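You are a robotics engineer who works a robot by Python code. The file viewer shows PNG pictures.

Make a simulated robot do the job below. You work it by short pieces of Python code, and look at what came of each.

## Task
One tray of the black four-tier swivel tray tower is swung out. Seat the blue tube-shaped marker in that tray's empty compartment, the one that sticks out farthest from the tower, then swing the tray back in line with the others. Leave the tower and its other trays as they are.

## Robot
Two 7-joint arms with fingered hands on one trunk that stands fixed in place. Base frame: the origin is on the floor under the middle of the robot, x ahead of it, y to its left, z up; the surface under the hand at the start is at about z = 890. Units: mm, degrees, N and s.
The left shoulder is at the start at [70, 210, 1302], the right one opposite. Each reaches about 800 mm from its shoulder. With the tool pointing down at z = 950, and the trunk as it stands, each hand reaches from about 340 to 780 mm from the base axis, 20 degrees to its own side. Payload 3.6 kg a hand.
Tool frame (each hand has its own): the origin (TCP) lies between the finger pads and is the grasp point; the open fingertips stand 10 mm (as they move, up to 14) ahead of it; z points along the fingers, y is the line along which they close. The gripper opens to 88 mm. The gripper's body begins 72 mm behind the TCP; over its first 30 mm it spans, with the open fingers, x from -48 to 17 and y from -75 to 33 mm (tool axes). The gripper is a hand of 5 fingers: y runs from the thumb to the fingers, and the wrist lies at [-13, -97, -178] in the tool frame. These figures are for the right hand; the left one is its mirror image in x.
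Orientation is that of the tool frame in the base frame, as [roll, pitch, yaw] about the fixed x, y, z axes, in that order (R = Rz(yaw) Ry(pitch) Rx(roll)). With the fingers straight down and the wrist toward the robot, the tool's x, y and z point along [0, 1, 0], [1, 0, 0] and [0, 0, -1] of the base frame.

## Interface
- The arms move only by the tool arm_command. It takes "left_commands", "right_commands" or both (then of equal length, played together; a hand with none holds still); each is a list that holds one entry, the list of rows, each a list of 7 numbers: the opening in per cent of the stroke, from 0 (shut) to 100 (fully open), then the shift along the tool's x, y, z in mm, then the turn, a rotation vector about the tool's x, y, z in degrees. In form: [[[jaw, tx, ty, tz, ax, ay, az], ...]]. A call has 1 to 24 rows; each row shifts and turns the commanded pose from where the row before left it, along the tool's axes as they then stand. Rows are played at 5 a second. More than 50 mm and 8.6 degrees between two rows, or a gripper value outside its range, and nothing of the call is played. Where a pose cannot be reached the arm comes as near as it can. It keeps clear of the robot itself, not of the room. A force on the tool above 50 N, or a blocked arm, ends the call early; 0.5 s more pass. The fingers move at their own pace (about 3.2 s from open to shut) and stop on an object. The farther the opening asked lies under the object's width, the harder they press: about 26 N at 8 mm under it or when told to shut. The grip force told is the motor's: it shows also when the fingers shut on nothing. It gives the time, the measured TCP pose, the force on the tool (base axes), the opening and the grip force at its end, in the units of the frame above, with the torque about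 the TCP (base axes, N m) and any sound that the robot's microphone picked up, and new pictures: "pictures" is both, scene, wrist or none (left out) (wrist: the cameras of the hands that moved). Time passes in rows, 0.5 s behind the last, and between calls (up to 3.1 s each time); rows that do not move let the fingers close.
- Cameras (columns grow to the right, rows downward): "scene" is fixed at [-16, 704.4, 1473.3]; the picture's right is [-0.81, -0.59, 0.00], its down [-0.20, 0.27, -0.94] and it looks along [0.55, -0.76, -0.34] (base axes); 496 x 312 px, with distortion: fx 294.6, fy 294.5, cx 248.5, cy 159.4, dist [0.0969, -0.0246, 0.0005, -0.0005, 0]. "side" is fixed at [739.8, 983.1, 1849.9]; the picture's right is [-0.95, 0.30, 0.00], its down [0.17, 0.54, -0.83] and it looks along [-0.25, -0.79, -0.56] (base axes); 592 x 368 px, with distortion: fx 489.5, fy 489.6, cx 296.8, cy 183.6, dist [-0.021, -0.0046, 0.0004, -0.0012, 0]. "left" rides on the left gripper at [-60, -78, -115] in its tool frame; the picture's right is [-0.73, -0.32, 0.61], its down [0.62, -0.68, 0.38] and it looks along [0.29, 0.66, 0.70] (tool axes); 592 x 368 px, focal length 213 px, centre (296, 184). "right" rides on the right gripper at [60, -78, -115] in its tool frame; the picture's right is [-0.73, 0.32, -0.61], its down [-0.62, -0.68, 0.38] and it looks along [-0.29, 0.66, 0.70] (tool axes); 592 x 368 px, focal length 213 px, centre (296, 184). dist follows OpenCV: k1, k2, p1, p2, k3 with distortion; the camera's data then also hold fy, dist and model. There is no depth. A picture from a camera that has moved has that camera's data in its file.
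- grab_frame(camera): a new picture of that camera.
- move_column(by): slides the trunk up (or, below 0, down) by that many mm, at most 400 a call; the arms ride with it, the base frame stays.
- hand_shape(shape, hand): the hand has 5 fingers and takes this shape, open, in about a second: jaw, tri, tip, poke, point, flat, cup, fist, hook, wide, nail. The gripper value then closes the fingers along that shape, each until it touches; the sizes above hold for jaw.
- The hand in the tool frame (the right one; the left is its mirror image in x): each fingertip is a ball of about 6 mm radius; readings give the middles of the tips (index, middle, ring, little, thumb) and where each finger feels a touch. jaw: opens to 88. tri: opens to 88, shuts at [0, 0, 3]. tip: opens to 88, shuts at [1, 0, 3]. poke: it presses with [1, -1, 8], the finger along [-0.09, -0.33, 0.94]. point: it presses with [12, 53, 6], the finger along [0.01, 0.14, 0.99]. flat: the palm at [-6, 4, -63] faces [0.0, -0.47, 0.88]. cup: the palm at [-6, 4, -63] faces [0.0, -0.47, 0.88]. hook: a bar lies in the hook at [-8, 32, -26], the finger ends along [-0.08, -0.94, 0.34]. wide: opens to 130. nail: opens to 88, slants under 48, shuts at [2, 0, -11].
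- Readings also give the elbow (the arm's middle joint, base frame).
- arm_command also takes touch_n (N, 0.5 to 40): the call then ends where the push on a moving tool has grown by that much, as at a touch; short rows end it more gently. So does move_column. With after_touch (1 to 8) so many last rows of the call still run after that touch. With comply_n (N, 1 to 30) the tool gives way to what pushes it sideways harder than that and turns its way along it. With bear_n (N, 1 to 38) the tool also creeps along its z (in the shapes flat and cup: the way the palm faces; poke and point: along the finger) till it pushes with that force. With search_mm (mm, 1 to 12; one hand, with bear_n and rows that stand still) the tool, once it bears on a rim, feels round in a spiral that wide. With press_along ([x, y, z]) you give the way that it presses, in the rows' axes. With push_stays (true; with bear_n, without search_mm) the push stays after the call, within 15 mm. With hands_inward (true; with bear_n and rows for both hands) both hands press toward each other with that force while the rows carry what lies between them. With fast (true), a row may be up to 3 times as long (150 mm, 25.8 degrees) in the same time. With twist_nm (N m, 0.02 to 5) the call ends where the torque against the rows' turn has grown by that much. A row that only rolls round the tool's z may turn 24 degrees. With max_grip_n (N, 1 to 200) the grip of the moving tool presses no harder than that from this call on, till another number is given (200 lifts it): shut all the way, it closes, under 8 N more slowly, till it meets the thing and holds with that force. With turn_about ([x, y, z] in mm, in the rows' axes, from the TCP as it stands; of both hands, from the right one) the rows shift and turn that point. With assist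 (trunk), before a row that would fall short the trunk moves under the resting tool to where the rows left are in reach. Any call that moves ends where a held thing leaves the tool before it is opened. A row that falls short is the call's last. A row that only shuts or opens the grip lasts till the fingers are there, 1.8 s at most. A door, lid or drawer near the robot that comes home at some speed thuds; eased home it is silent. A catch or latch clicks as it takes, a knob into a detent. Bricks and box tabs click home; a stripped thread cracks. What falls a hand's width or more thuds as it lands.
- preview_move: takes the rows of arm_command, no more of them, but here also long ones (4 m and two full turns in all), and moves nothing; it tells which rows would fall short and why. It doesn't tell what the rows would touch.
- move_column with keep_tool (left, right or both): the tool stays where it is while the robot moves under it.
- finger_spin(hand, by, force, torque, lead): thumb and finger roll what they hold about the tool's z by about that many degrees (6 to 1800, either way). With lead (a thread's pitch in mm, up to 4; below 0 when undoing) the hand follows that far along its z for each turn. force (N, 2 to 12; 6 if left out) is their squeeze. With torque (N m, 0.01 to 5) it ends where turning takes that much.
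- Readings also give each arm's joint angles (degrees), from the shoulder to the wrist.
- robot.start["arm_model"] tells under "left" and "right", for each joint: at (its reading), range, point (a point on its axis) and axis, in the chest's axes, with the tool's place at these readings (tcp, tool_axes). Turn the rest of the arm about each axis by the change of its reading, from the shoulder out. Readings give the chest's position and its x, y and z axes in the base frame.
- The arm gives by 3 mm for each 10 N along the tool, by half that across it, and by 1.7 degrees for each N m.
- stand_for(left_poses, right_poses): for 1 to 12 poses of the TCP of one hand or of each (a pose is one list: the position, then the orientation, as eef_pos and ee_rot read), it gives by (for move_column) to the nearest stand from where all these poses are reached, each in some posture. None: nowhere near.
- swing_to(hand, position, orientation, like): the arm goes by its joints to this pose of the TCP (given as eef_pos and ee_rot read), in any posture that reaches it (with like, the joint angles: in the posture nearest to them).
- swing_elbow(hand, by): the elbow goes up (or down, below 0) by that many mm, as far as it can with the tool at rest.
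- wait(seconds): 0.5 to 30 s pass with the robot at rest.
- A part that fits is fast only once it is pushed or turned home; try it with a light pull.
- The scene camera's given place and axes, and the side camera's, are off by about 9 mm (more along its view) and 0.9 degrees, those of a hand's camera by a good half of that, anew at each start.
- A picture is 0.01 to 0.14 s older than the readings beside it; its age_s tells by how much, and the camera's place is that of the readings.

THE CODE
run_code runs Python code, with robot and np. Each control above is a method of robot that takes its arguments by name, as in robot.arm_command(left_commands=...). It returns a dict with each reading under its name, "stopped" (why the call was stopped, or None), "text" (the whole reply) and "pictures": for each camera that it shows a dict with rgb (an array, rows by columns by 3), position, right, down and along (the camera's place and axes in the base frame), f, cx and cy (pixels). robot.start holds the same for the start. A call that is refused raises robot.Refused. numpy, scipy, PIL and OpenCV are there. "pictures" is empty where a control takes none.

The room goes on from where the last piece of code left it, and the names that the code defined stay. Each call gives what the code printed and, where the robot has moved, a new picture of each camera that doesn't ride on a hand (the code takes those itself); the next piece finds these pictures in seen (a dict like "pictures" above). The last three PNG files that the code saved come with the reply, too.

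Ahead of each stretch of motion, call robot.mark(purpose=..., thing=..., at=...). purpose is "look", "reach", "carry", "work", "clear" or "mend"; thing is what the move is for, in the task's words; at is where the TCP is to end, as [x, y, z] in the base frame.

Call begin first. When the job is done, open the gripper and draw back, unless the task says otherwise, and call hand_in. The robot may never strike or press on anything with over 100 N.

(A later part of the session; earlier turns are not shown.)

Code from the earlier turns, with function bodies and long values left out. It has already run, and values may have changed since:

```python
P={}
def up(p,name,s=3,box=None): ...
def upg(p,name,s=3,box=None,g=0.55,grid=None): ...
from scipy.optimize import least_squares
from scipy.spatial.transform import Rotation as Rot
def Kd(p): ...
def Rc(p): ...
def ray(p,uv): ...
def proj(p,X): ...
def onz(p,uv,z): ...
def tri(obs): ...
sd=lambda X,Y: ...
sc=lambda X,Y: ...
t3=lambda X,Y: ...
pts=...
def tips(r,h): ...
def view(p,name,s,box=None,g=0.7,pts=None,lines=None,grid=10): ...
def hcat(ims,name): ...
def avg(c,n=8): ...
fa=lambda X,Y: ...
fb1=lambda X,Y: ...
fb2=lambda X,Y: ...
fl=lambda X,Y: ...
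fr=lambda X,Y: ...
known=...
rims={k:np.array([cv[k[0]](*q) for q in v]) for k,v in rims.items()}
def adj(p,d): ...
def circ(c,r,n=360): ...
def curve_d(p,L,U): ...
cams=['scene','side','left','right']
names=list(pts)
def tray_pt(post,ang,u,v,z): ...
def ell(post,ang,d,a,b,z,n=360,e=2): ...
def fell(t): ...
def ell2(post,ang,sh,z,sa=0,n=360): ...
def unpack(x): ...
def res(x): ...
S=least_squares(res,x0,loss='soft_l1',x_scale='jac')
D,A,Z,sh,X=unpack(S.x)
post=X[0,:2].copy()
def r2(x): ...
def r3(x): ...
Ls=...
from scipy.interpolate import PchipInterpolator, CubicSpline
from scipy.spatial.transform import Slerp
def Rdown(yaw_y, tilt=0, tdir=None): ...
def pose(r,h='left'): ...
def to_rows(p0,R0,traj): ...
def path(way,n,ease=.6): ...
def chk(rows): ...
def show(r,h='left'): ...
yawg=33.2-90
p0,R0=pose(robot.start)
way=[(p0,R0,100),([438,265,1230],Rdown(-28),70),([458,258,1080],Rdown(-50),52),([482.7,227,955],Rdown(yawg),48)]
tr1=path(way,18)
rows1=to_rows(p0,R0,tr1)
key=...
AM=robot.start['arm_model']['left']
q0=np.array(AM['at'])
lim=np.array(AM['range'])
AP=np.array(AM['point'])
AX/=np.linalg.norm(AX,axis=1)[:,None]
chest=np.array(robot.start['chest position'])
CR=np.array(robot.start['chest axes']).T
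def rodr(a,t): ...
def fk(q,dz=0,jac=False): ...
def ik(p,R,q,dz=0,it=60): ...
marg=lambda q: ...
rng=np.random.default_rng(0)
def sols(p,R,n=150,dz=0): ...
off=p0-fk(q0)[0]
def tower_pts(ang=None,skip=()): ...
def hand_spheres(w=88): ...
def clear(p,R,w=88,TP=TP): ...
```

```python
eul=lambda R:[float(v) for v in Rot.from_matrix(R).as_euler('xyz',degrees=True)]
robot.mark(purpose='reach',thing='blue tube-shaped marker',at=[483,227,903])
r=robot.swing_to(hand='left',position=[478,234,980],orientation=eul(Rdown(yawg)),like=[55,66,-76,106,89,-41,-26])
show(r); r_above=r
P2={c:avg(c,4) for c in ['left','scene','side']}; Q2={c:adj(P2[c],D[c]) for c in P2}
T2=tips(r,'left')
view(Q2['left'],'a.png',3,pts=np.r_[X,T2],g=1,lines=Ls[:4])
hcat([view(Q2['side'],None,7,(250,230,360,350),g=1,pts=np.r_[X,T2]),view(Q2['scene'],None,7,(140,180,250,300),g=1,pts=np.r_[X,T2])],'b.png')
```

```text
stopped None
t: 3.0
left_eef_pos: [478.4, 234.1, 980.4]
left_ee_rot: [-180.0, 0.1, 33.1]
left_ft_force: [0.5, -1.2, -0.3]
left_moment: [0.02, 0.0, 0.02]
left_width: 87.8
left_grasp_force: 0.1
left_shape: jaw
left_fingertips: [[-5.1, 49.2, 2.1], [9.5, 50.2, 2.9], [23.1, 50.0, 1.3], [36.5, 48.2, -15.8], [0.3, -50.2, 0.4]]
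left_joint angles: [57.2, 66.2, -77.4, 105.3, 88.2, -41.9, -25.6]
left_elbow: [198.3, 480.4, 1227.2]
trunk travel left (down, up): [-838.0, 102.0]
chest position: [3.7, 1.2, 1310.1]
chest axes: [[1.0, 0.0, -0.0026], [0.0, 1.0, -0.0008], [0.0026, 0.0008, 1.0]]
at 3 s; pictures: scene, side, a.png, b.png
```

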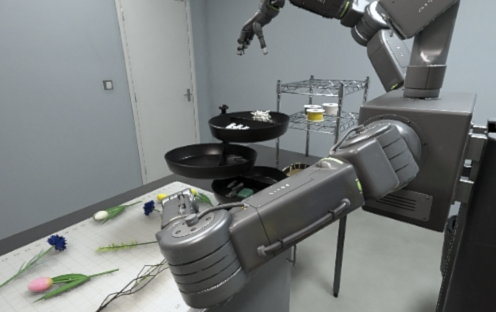

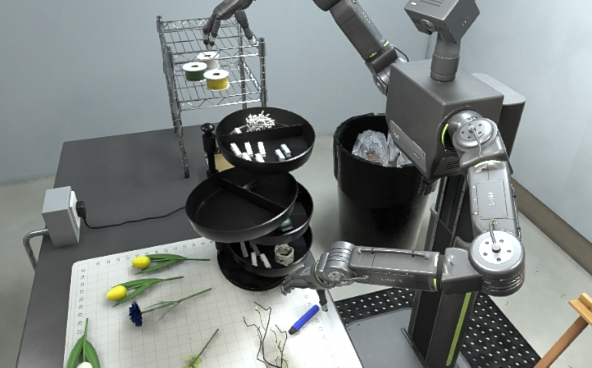

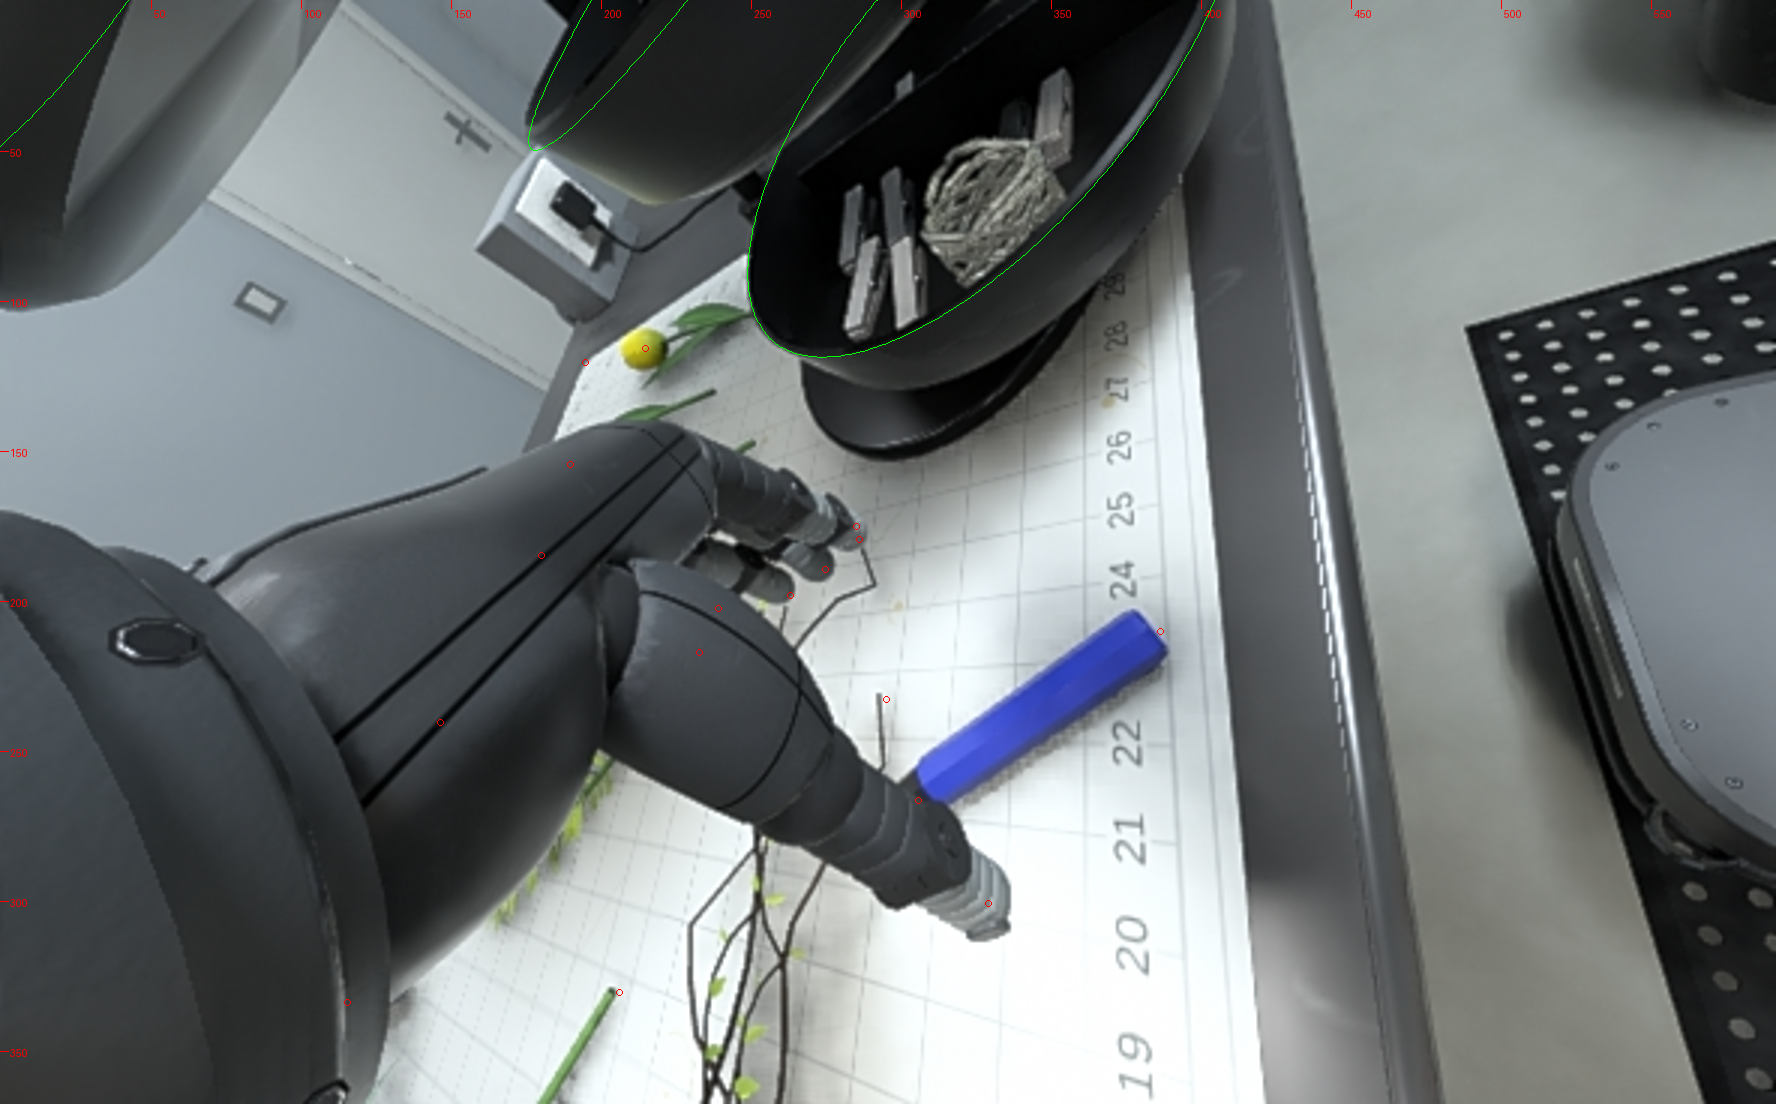

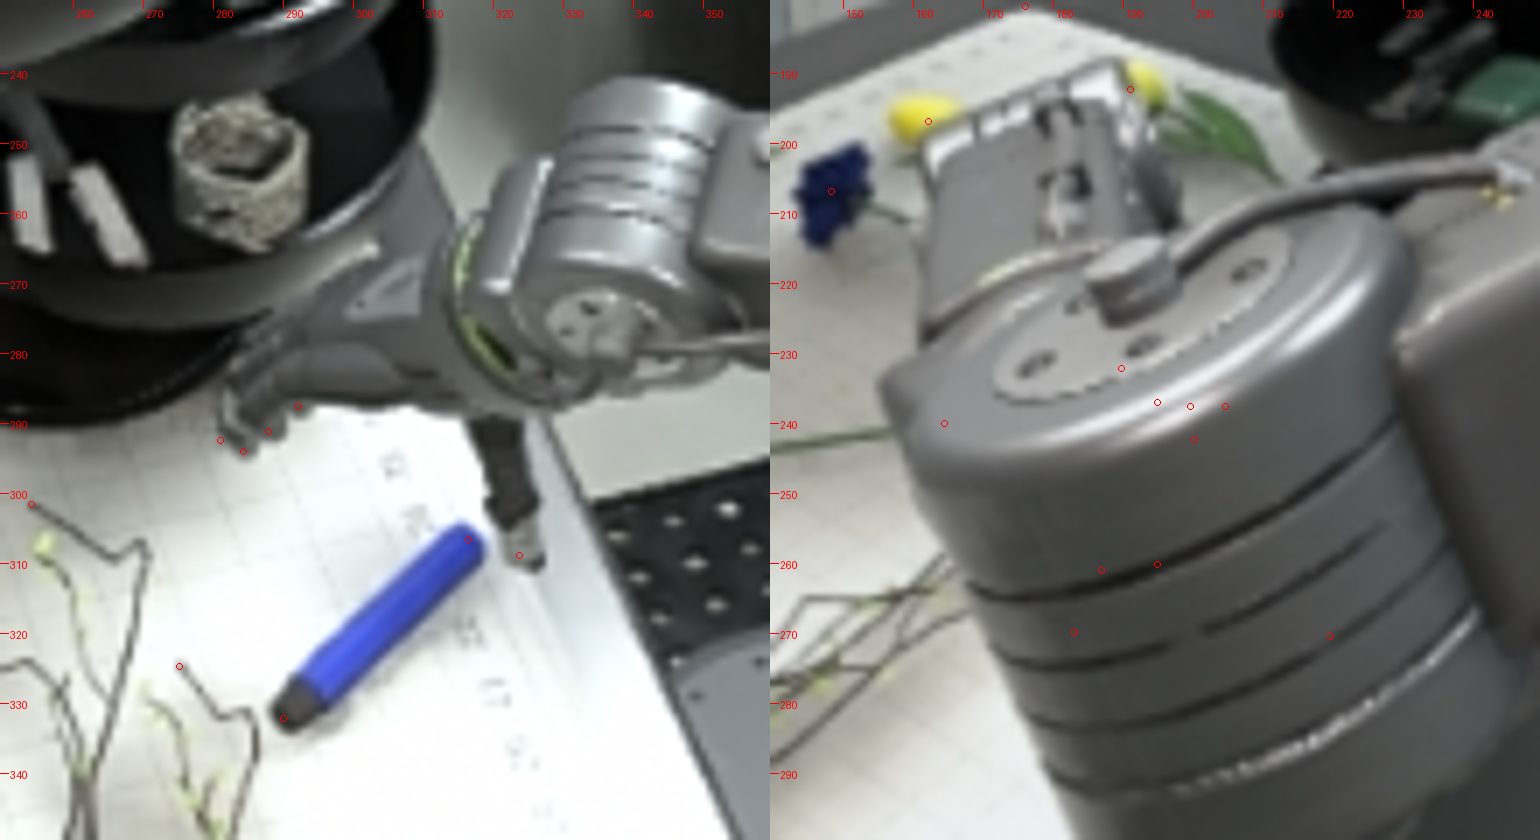

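```python
V=dict(P); V['left2']=P2['left']; camof={c:c for c in cams}; camof['left2']='left'
pts['tulipY1']['left2']=t3(643,349); pts['twig2']['left2']=t3(879,693); pts['stemA']['left2']=t3(613,990)
pts['mk_blue']={'side':(280+444/12,295+150/12),'scene':(175+(1138-600)/12,250+254/12),'left':(380+(1792-1260)/10,230+350/10),'left2':t3(1150,631)}
pts['mk_neck']={'side':(280+178/12,295+405/12),'scene':(175+(742-600)/12,250+246/12),'left':(380+(1405-1260)/10,230+175/10),'left2':t3(932,782)}
rims[('left2',3)]=np.array([(748,275),(757,325),(790,352),(840,356),(920,325),(1010,258),(1100,165),(1170,75),(1210,10),(762,205)])/3
fs=lambda X,Y:(250+X/7,230+Y/7)
known+= [('side',T2[4],fs(524,553),1),('side',T2[2],fs(246,443),1)]
def res(x):
    D,A,Z,sh,X=unpack(x); Q={v:adj(V[v],D[camof[v]]) for v in V}; o=[]
    for c in cams:
        k=1 if c in('scene','side') else .55
        o+=list(D[c]/(k*np.array([5,5,8,.55,.55,.55])))
    for c,K_,uv,s in known:o+=list((proj(Q[c],K_)[0]-uv)/s)
    for k,Xk in zip(names,X):
        for c,uv in pts[k].items(): o+=list((proj(Q[c],Xk)[0]-uv)/.7)
    for (c,i),U in rims.items(): o+=list(curve_d(Q[c],ell2(X[0],A[i],sh,Z[i]),U)/.7)
    return np.array(o)
names=list(pts); x0=np.r_[S.x,[515,248,900]]
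S=least_squares(res,x0,loss='soft_l1',x_scale='jac'); D,A,Z,sh,X=unpack(S.x); post=X[0,:2].copy()
print(S.cost,np.sqrt((S.fun**2).mean()));print(D);print(A,Z,sh)
for k,Xk in zip(names,X):print(k,Xk)
Q={v:adj(V[v],D[camof[v]]) for v in V}
# marker silhouette in the near view
im=V['left2']['rgb']; m=(im[...,2]-im[...,0]>55)&(im[...,2]-im[...,1]>50); m[:190]=0; m[:,:295]=0
ys,xs=np.nonzero(m); zc=X[names.index('mk_blue'),2]
W=np.array([onz(Q['left2'],(x+.5,y+.5),zc) for x,y in zip(xs,ys)])[:,:2]
c=W.mean(0);u,s,vt=np.linalg.svd(W-c,full_matrices=False);print(c,np.degrees(np.arctan2(vt[0,1],vt[0,0]))%180,np.percentile((W-c)@vt.T,[0.5,99.5],axis=0))
```

```text
256.07282231811166 8.036473928357031
{'scene': array([ 9.23, -0.79, -5.95,  0.24, -0.11,  0.26]), 'side': array([-1.87,  8.87, -4.18,  0.17,  0.11, -0.15]), 'left': array([-0.15, -3.82, -6.97,  0.17,  0.06,  0.  ]), 'right': array([-4.2 , -2.81,  5.02,  0.06,  0.31,  0.12])}
[179.79 124.92 178.39 179.67] [1287.82 1183.36 1078.89  974.43] [133.18 -27.9  117.88 144.65]
knob [ 635.46  -63.25 1306.  ]
mk_black [527.01 255.15 902.24]
mk_blue [442.03 198.96 902.2 ]
tulipY1 [855.1  -86.59 913.16]
tulipY2 [919.19  12.97 914.03]
corn1 [873.98 112.05 926.49]
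tulipW [989.48 232.78 913.3 ]
corn2 [916.65 402.19 926.69]
pink [782.61 500.18 912.06]
stemA [690.9  223.24 935.22]
stemP [688.07 349.84 896.16]
divtop_post [ 606.88  -63.49 1278.08]
twig1 [585.8  130.28 895.57]
twig2 [554.06 215.74 895.18]
matcorner [1040.3  -163.72  894.4 ]
mk_neck [517.32 249.1  904.71]
[479.85 222.79] 33.07084431113418 [[-45.24  -9.39]
 [ 50.73   9.17]]
at 3 s; pictures: none, as the robot has not moved
```

```python
pts['stemP']['left2']=pts['stemA'].pop('left2')
S=least_squares(res,x0,loss='soft_l1',x_scale='jac'); D,A,Z,sh,X=unpack(S.x); post=X[0,:2].copy()
print(S.cost,np.sqrt((S.fun**2).mean()));print(D);print(A,Z,sh)
for k,Xk in zip(names,X):print(k,Xk)
Q={v:adj(V[v],D[camof[v]]) for v in V}
zc=(X[names.index('mk_blue'),2]+X[names.index('mk_neck'),2])/2
W=np.array([onz(Q['left2'],(x+.5,y+.5),zc) for x,y in zip(xs,ys)])[:,:2]
c=W.mean(0);u,s,vt=np.linalg.svd(W-c,full_matrices=False);print(zc,c,np.degrees(np.arctan2(vt[0,1],vt[0,0]))%180,np.percentile((W-c)@vt.T,[0.5,99.5],axis=0))
```

```text
75.89750232556128 0.8626081189334946
{'scene': array([ 9.27, -0.76, -6.29,  0.24, -0.09,  0.2 ]), 'side': array([-2.15,  8.54, -4.28,  0.16,  0.12, -0.13]), 'left': array([ 0.01, -3.72, -7.55,  0.16,  0.07, -0.05]), 'right': array([-4.19, -2.83,  5.05,  0.04,  0.33,  0.1 ])}
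[179.78 124.88 178.45 179.58] [1287.78 1183.3  1078.82  974.34] [133.11 -27.83 117.96 144.62]
knob [ 635.33  -63.48 1306.07]
mk_black [526.87 254.66 901.63]
mk_blue [441.77 198.79 901.61]
tulipY1 [855.09 -86.51 913.22]
tulipY2 [919.27  12.43 913.66]
corn1 [874.06 111.57 926.09]
tulipW [989.66 232.49 912.64]
corn2 [916.73 401.95 925.88]
pink [782.19 500.05 911.49]
stemA [689.28 189.12 896.7 ]
stemP [687.71 349.64 896.01]
divtop_post [ 606.74  -63.77 1278.33]
twig1 [585.74 129.72 895.02]
twig2 [553.96 215.61 894.85]
matcorner [1040.41 -164.36  894.08]
mk_neck [516.89 249.29 904.7 ]
903.1554178304198 [478.98 223.22] 33.132653851010815 [[-45.07  -9.36]
 [ 50.53   9.13]]
at 3 s; pictures: none, as the robot has not moved
```

```python
p0,R0=pose(r)
Rg=Rdown(33.1-90); gx=np.array([482.3,225.4])
tr=path([(p0,R0,80),([481.5,227,950],Rg,48),([*gx,920],Rg,48)],8); rows=to_rows(p0,R0,tr); chk(rows)
r=robot.arm_command(left_commands=[rows],pictures='wrist'); show(r)
p=adj(r['pictures']['left'],D['left'])
view(p,'a.png',4,(200,130,500,368),g=1,pts=np.r_[X,tips(r,'left')],grid=20)
```

```text
8 rows, max step 11.7 0.0
stopped None
t: 5.8
left_eef_pos: [482.1, 226.3, 920.2]
left_ee_rot: [-180.0, 0.1, 33.2]
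left_ft_force: [-1.1, -0.1, 1.3]
left_moment: [0.0, -0.02, -0.01]
left_width: 42.2
left_grasp_force: 0.0
left_shape: jaw
left_fingertips: [[-5.4, 27.0, 2.5], [8.2, 26.6, 3.7], [22.8, 27.0, 0.5], [35.0, 29.3, -11.7], [-0.1, -27.9, 1.9]]
left_joint angles: [51.6, 60.8, -79.0, 98.1, 85.9, -36.0, -28.8]
left_elbow: [211.9, 465.1, 1199.3]
left joints allow a turn about the tool's z of: [140.0, -80.0]
trunk travel left (down, up): [-838.0, 102.0]
chest position: [3.1, 1.1, 1311.1]
chest axes: [[1.0, 0.0, -0.0026], [0.0, 1.0, -0.0008], [0.0026, 0.0008, 1.0]]
at 6 s; pictures: scene, side, a.png
```

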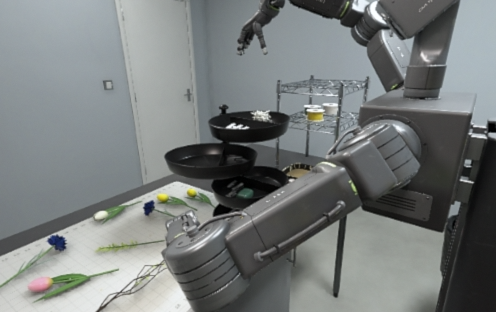

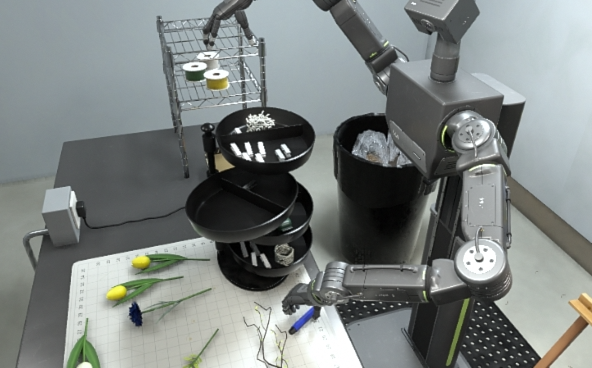

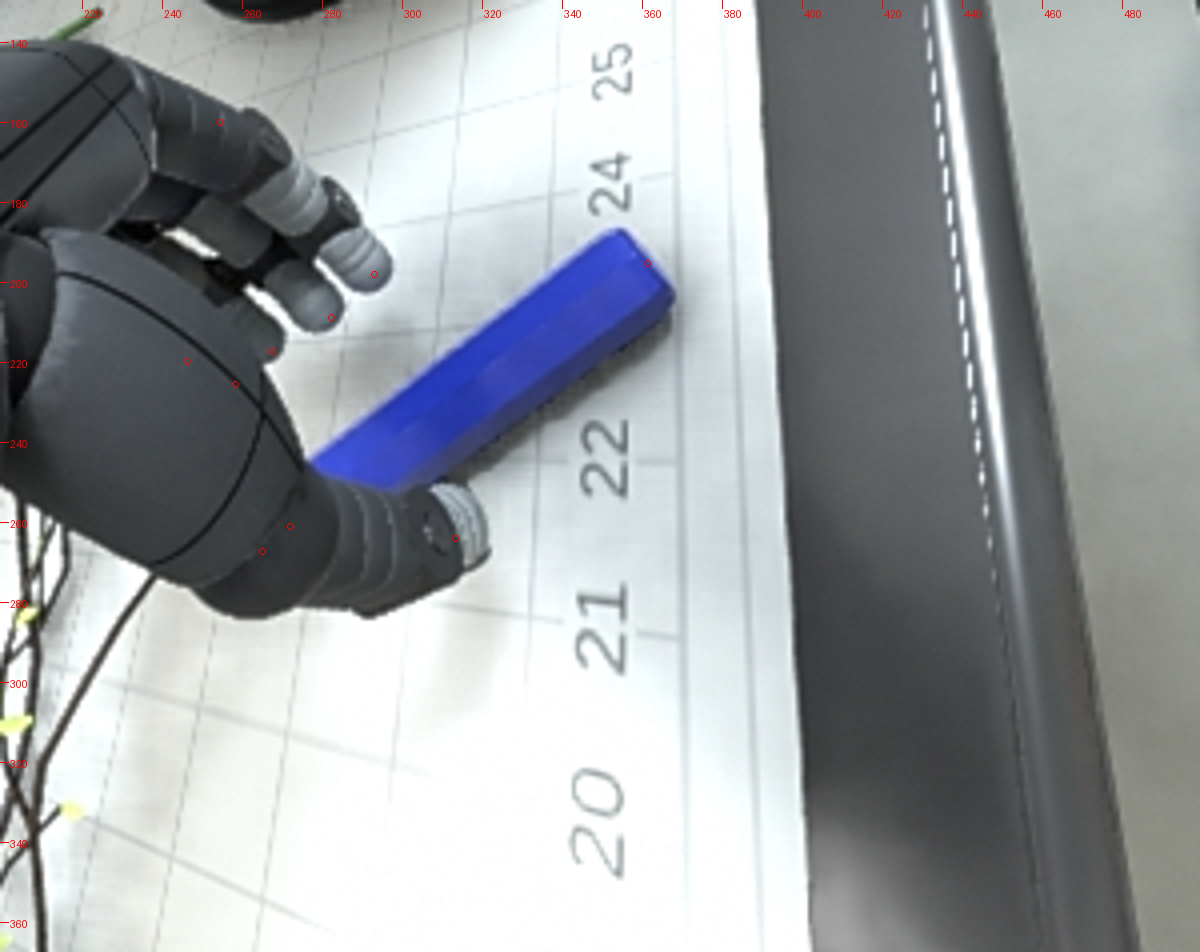

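```python
rows=[[48,0,.3,5,0,0,0],[48,0,.3,5,0,0,0],[48,0,0,3,0,0,0],[48,0,0,2,0,0,0],[48,0,0,1.5,0,0,0],[48,0,0,1.5,0,0,0],[48,0,0,1,0,0,0]]
r=robot.arm_command(left_commands=[rows],touch_n=4,pictures='wrist'); show(r)
p=adj(r['pictures']['left'],D['left'])
view(p,'a.png',4,(200,130,500,368),g=1,pts=np.r_[X,tips(r,'left')],grid=20)
```

```text
stopped None
t: 7.6
left_eef_pos: [482.4, 224.0, 899.1]
left_ee_rot: [-180.0, 0.1, 33.2]
left_ft_force: [0.1, -0.2, -0.7]
left_moment: [0.01, 0.01, 0.0]
left_width: 42.2
left_grasp_force: 0.1
left_shape: jaw
left_fingertips: [[-5.4, 27.0, 2.5], [8.2, 26.6, 3.7], [22.8, 27.0, 0.5], [35.0, 29.3, -11.7], [-0.1, -27.9, 1.9]]
left_joint angles: [49.8, 59.0, -79.3, 95.3, 85.9, -34.2, -30.6]
left_elbow: [215.0, 462.0, 1187.2]
left joints allow a turn about the tool's z of: [140.0, -80.0]
trunk travel left (down, up): [-838.0, 102.0]
chest position: [3.2, 1.1, 1311.1]
chest axes: [[1.0, 0.0, -0.0027], [0.0, 1.0, -0.0007], [0.0027, 0.0007, 1.0]]
at 8 s; pictures: scene, side, a.png
```

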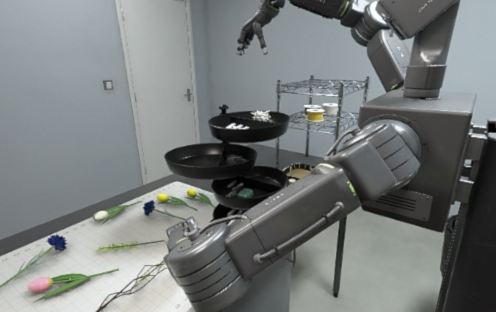

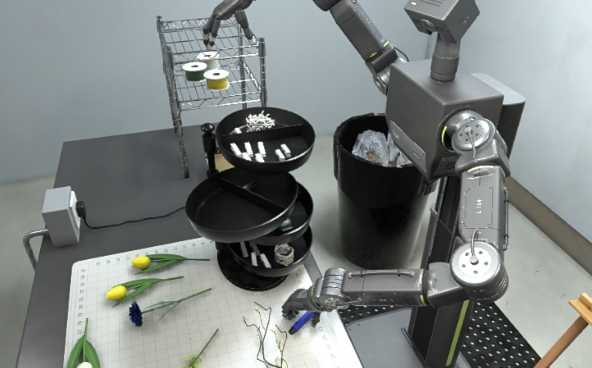

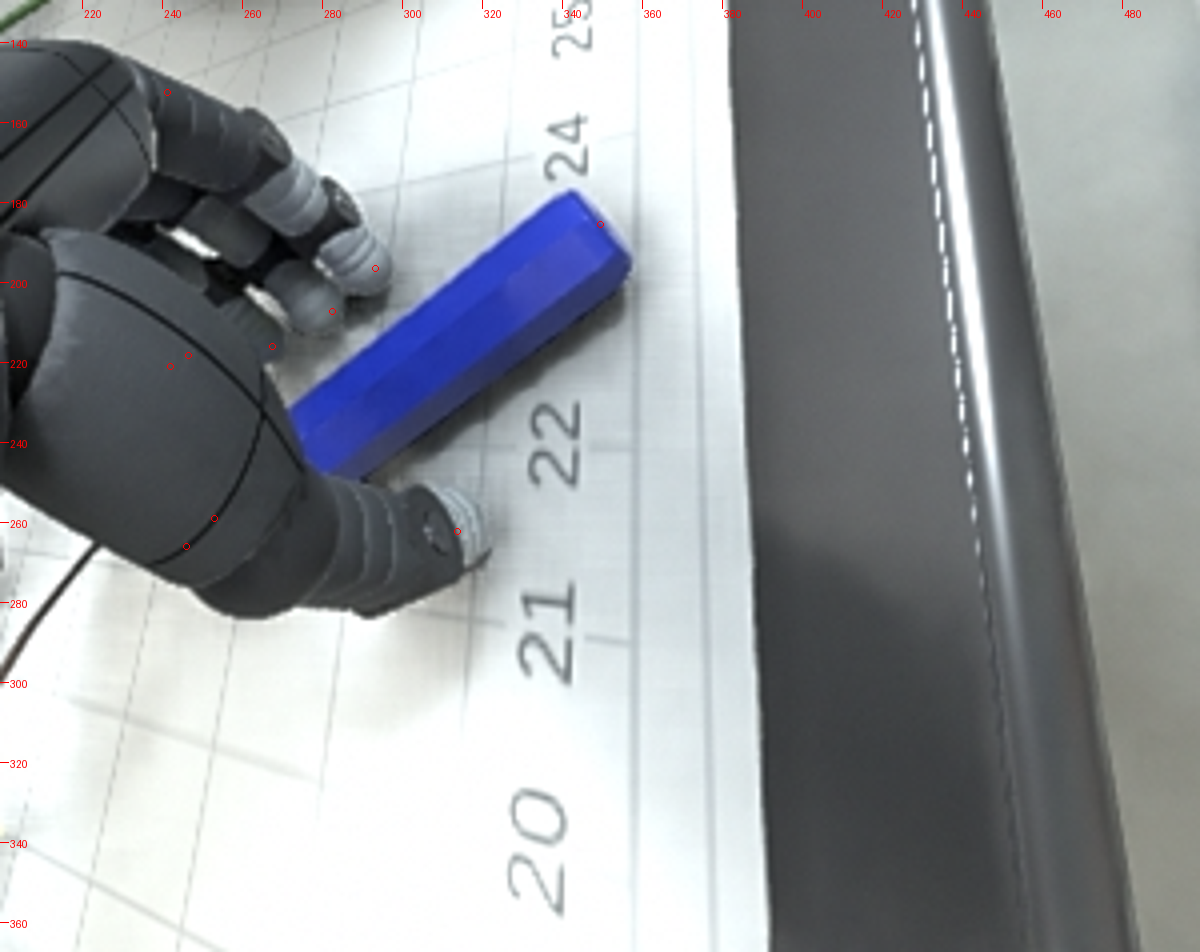

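```python
r=robot.arm_command(left_commands=[[[8,0,0,0,0,0,0],[8,0,0,0,0,0,0]]],max_grip_n=10,pictures='wrist'); show(r); r_grip=r
p=adj(r['pictures']['left'],D['left'])
view(p,'a.png',4,(200,130,500,368),g=1,pts=np.r_[X,tips(r,'left')],grid=20)
```

```text
stopped None
t: 8.7
left_eef_pos: [482.4, 223.9, 899.0]
left_ee_rot: [-180.0, 0.1, 33.2]
left_ft_force: [-0.1, 0.7, 0.1]
left_mean force: [0.08, -0.1, 0.21]
left_moment: [-0.01, 0.0, -0.02]
left_width: 17.7
left_grasp_force: 10.2
left_shape: jaw
left_fingertips: [[-4.7, 13.6, 3.0], [9.1, 12.9, 3.7], [22.9, 12.1, 0.5], [36.7, 10.8, -10.6], [-1.0, -12.1, 1.7]]
left_touch: [[-5.2, 10.0, 2.0], [9.3, 8.0, 2.2], [23.5, 7.1, 0.4], -, [-0.2, -8.8, 0.6]]
left_joint angles: [49.8, 59.0, -79.3, 95.4, 85.9, -34.2, -30.6]
left_elbow: [213.3, 460.2, 1187.7]
left joints allow a turn about the tool's z of: [140.0, -80.0]
trunk travel left (down, up): [-838.0, 102.0]
chest position: [3.3, 1.0, 1311.0]
chest axes: [[1.0, 0.0, -0.0028], [0.0, 1.0, -0.0007], [0.0028, 0.0007, 1.0]]
at 9 s; pictures: scene, side, a.png
```

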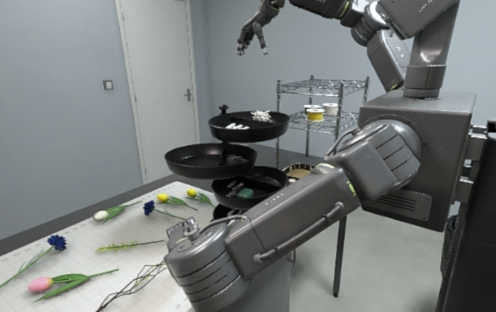

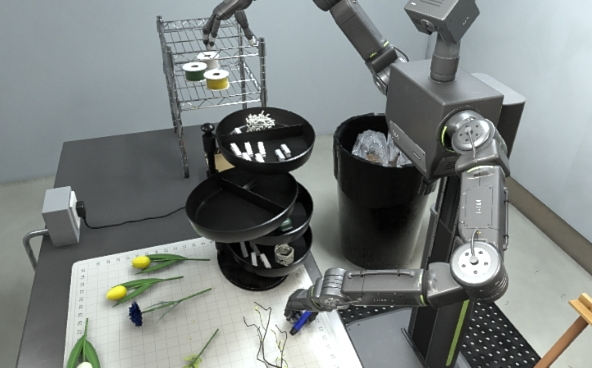

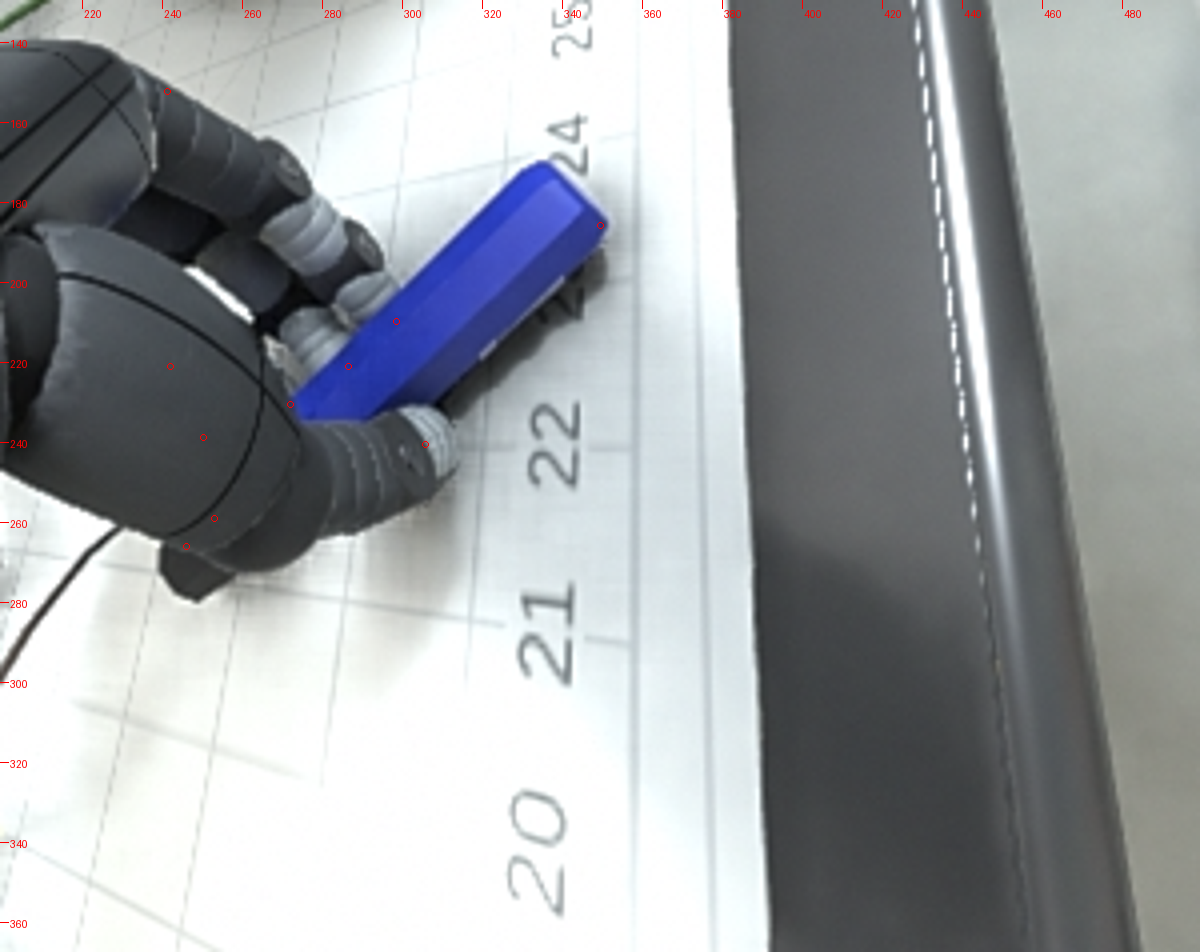

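```python
TP=tower_pts()
def hand_spheres(w=88,marker=False):
    h=w/2+6
    S=[([-5,h,3],7),([9,h,3],7),([23,h,0],7),([36,h,-12],7),([0,-h,2],7),([-8,20+h*.55,-25],9),([10,22+h*.55,-25],9),([38,20+h*.55,-32],9),([-10,25,-62],11),([12,25,-62],11),([38,25,-62],11),([0,-(h+45)/2,-30],11),([0,-35,-70],20),([13,-5,-90],35),([13,-45,-118],40),([13,-97,-178],55),([-60,-78,-115],20)]
    if marker:S+=[([x,-.08*x,0],9) for x in (-45,-22,0,22,47)]
    return np.array([s[0] for s in S],float),np.array([s[1] for s in S])
def clear(p,R,w=88,TP=None,marker=False):
    c,r_=hand_spheres(w,marker);W=p+c@R.T
    d=np.linalg.norm(W[:,None]-TP[None],axis=2).min(1)-r_
    return float(d.min().round(0)),int(d.argmin())
p0,R0=pose(r)
pl=tray_pt(post,A[1],142,-84,0.)[:2]; Rp=Rdown(-76,4); print(pl)
way=[(p0,R0,8),([482.4,226,945],R0,8),([490,250,1090],Rdown(-61),8),([520,245,1195],Rdown(-66,1),8),([572,180,1228],Rdown(-72,3),8),([pl[0]-6,pl[1]+10,1210],Rp,8),([*pl,1178],Rp,8)]
tr=path(way,20); rows=to_rows(p0,R0,tr); chk(rows)
for p,R,j in tr: print(p.round(0),clear(p,R,18,TP,True))
print(robot.preview_move(left_commands=[rows+to_rows(tr[-1][0],Rp,[(np.array([*pl,1148]),Rp,8)])])['text'])
q=np.array(r['left_joint angles'])
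for p,R,j in tr: q,e=ik(p-off,R,q)
print(q,e)
```

```text
[623.05 101.05]
20 rows, max step 45.3 2.6
[482. 224. 909.] (78.0, 8)
[482. 225. 921.] (78.0, 8)
[482. 225. 936.] (80.0, 5)
[482. 227. 955.] (80.0, 5)
[483. 230. 978.] (86.0, 13)
[ 484.  236. 1005.] (75.0, 13)
[ 486.  243. 1037.] (70.0, 13)
[ 488.  249. 1073.] (64.0, 13)
[ 493.  250. 1112.] (55.0, 8)
[ 503.  248. 1156.] (45.0, 6)
[ 517.  246. 1191.] (48.0, 6)
[ 536.  230. 1212.] (40.0, 0)
[ 559.  198. 1225.] (33.0, 0)
[ 579.  170. 1228.] (35.0, 4)
[ 596.  144. 1224.] (30.0, 4)
[ 609.  124. 1218.] (26.0, 20)
[ 616.  112. 1211.] (18.0, 4)
[ 620.  107. 1202.] (11.0, 20)
[ 622.  103. 1190.] (0.0, 20)
[ 623.  101. 1178.] (-0.0, 20)
every row is in reach
left fingertips at the last pose, as now bent (base frame): [[621.0, 86.0, 1148.0], [634.0, 91.0, 1148.0], [647.0, 95.0, 1150.0], [659.0, 100.0, 1162.0], [618.0, 114.0, 1147.0]]
[ 82.63  29.2  -67.47  64.5  103.86 -73.94 -44.27] 0.14313127323311464
at 9 s; pictures: scene, side
```

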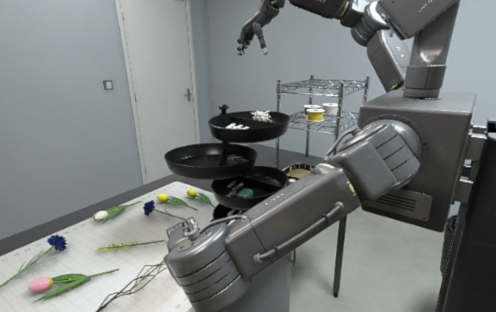

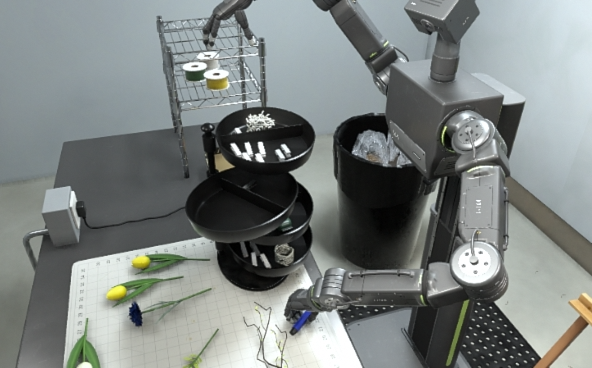

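```python
def tower_pts(ang=None,skip=()):
    o=[]
    for i in range(4):
        if i in skip: continue
        an=A[i] if (i!=1 or ang is None) else ang
        for dz,sa in [(0,0),(10,2.7),(20,5.4),(30,8),(40,11)]: o.append(ell2(post,an,sh,Z[i]-dz,sa,240))
        o.append(tray_pt(post,an,np.linspace(25,245,60),np.zeros(60),Z[i]-9))
    return np.concatenate(o)
TP=tower_pts()
way=[(p0,R0,8),([482.4,226,945],R0,8),([490,250,1090],Rdown(-61),8),([520,247,1197],Rdown(-66,1),8),([572,182,1232],Rdown(-72,3),8),([pl[0]-6,pl[1]+10,1214],Rp,8),([*pl,1190],Rp,8)]
tr=path(way,21); rows=to_rows(p0,R0,tr); chk(rows)
cl=[clear(p,R,18,TP,True) for p,R,j in tr]; print(cl)
assert min(c[0] for c in cl)>15
robot.mark(purpose='carry',thing='blue tube-shaped marker',at=[623,101,1153])
r=robot.arm_command(left_commands=[rows],pictures='wrist'); show(r)
P3={c:avg(c,4) for c in cams}; Q3={c:adj(P3[c],D[c]) for c in P3}; T3=tips(r,'left'); r3_=r
Ls=[ell2(post,A[i],sh,Z[i]) for i in range(4)]+[ell2(post,A[1],sh,Z[1]-36,19.5),tray_pt(post,A[1],[25,135,245],[0,0,0],Z[1]-9)]
view(Q3['left'],'a.png',3,pts=T3,g=.7,lines=Ls)
hcat([view(Q3['side'],None,5,(170,95,330,260),pts=T3,lines=Ls[:2]),view(Q3['scene'],None,5,(140,80,300,220),pts=T3,lines=Ls[:2])],'b.png')
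view(Q3['right'],'c.png',4,(0,30,280,260),pts=T3,lines=Ls[:2])
```

```text
21 rows, max step 41.4 2.5
[(78.0, 8), (78.0, 8), (80.0, 5), (80.0, 5), (85.0, 5), (78.0, 13), (71.0, 13), (67.0, 13), (60.0, 8), (53.0, 6), (45.0, 6), (53.0, 6), (39.0, 0), (38.0, 1), (38.0, 4), (34.0, 8), (27.0, 8), (25.0, 8), (25.0, 8), (27.0, 8), (30.0, 8)]
stopped None
t: 13.7
left_eef_pos: [622.5, 101.0, 1191.7]
left_ee_rot: [176.2, -0.1, 13.9]
left_ft_force: [0.0, 0.4, -0.3]
left_moment: [-0.03, 0.0, 0.0]
left_width: 14.7
left_grasp_force: 10.0
left_shape: jaw
left_fingertips: [[-4.9, 13.4, 3.0], [9.6, 11.7, 2.8], [23.2, 11.9, 0.5], [35.4, 10.3, -11.0], [-0.1, -14.4, 2.1]]
left_touch: [[-5.5, 9.2, 2.3], [8.8, 8.3, 2.3], [22.8, 7.9, -0.2], -, [0.1, -10.6, 2.2]]
left_joint angles: [91.5, 31.2, -81.8, 64.9, 115.5, -68.5, -46.0]
left_elbow: [346.7, 345.2, 1313.5]
left joints allow a turn about the tool's z of: [20.0, -150.0]
trunk travel left (down, up): [-838.0, 102.0]
chest position: [5.0, 1.9, 1311.5]
chest axes: [[1.0, 0.0, -0.0033], [0.0, 1.0, -0.0003], [0.0033, 0.0003, 1.0]]
at 14 s; pictures: scene, side, a.png, b.png, c.png
```

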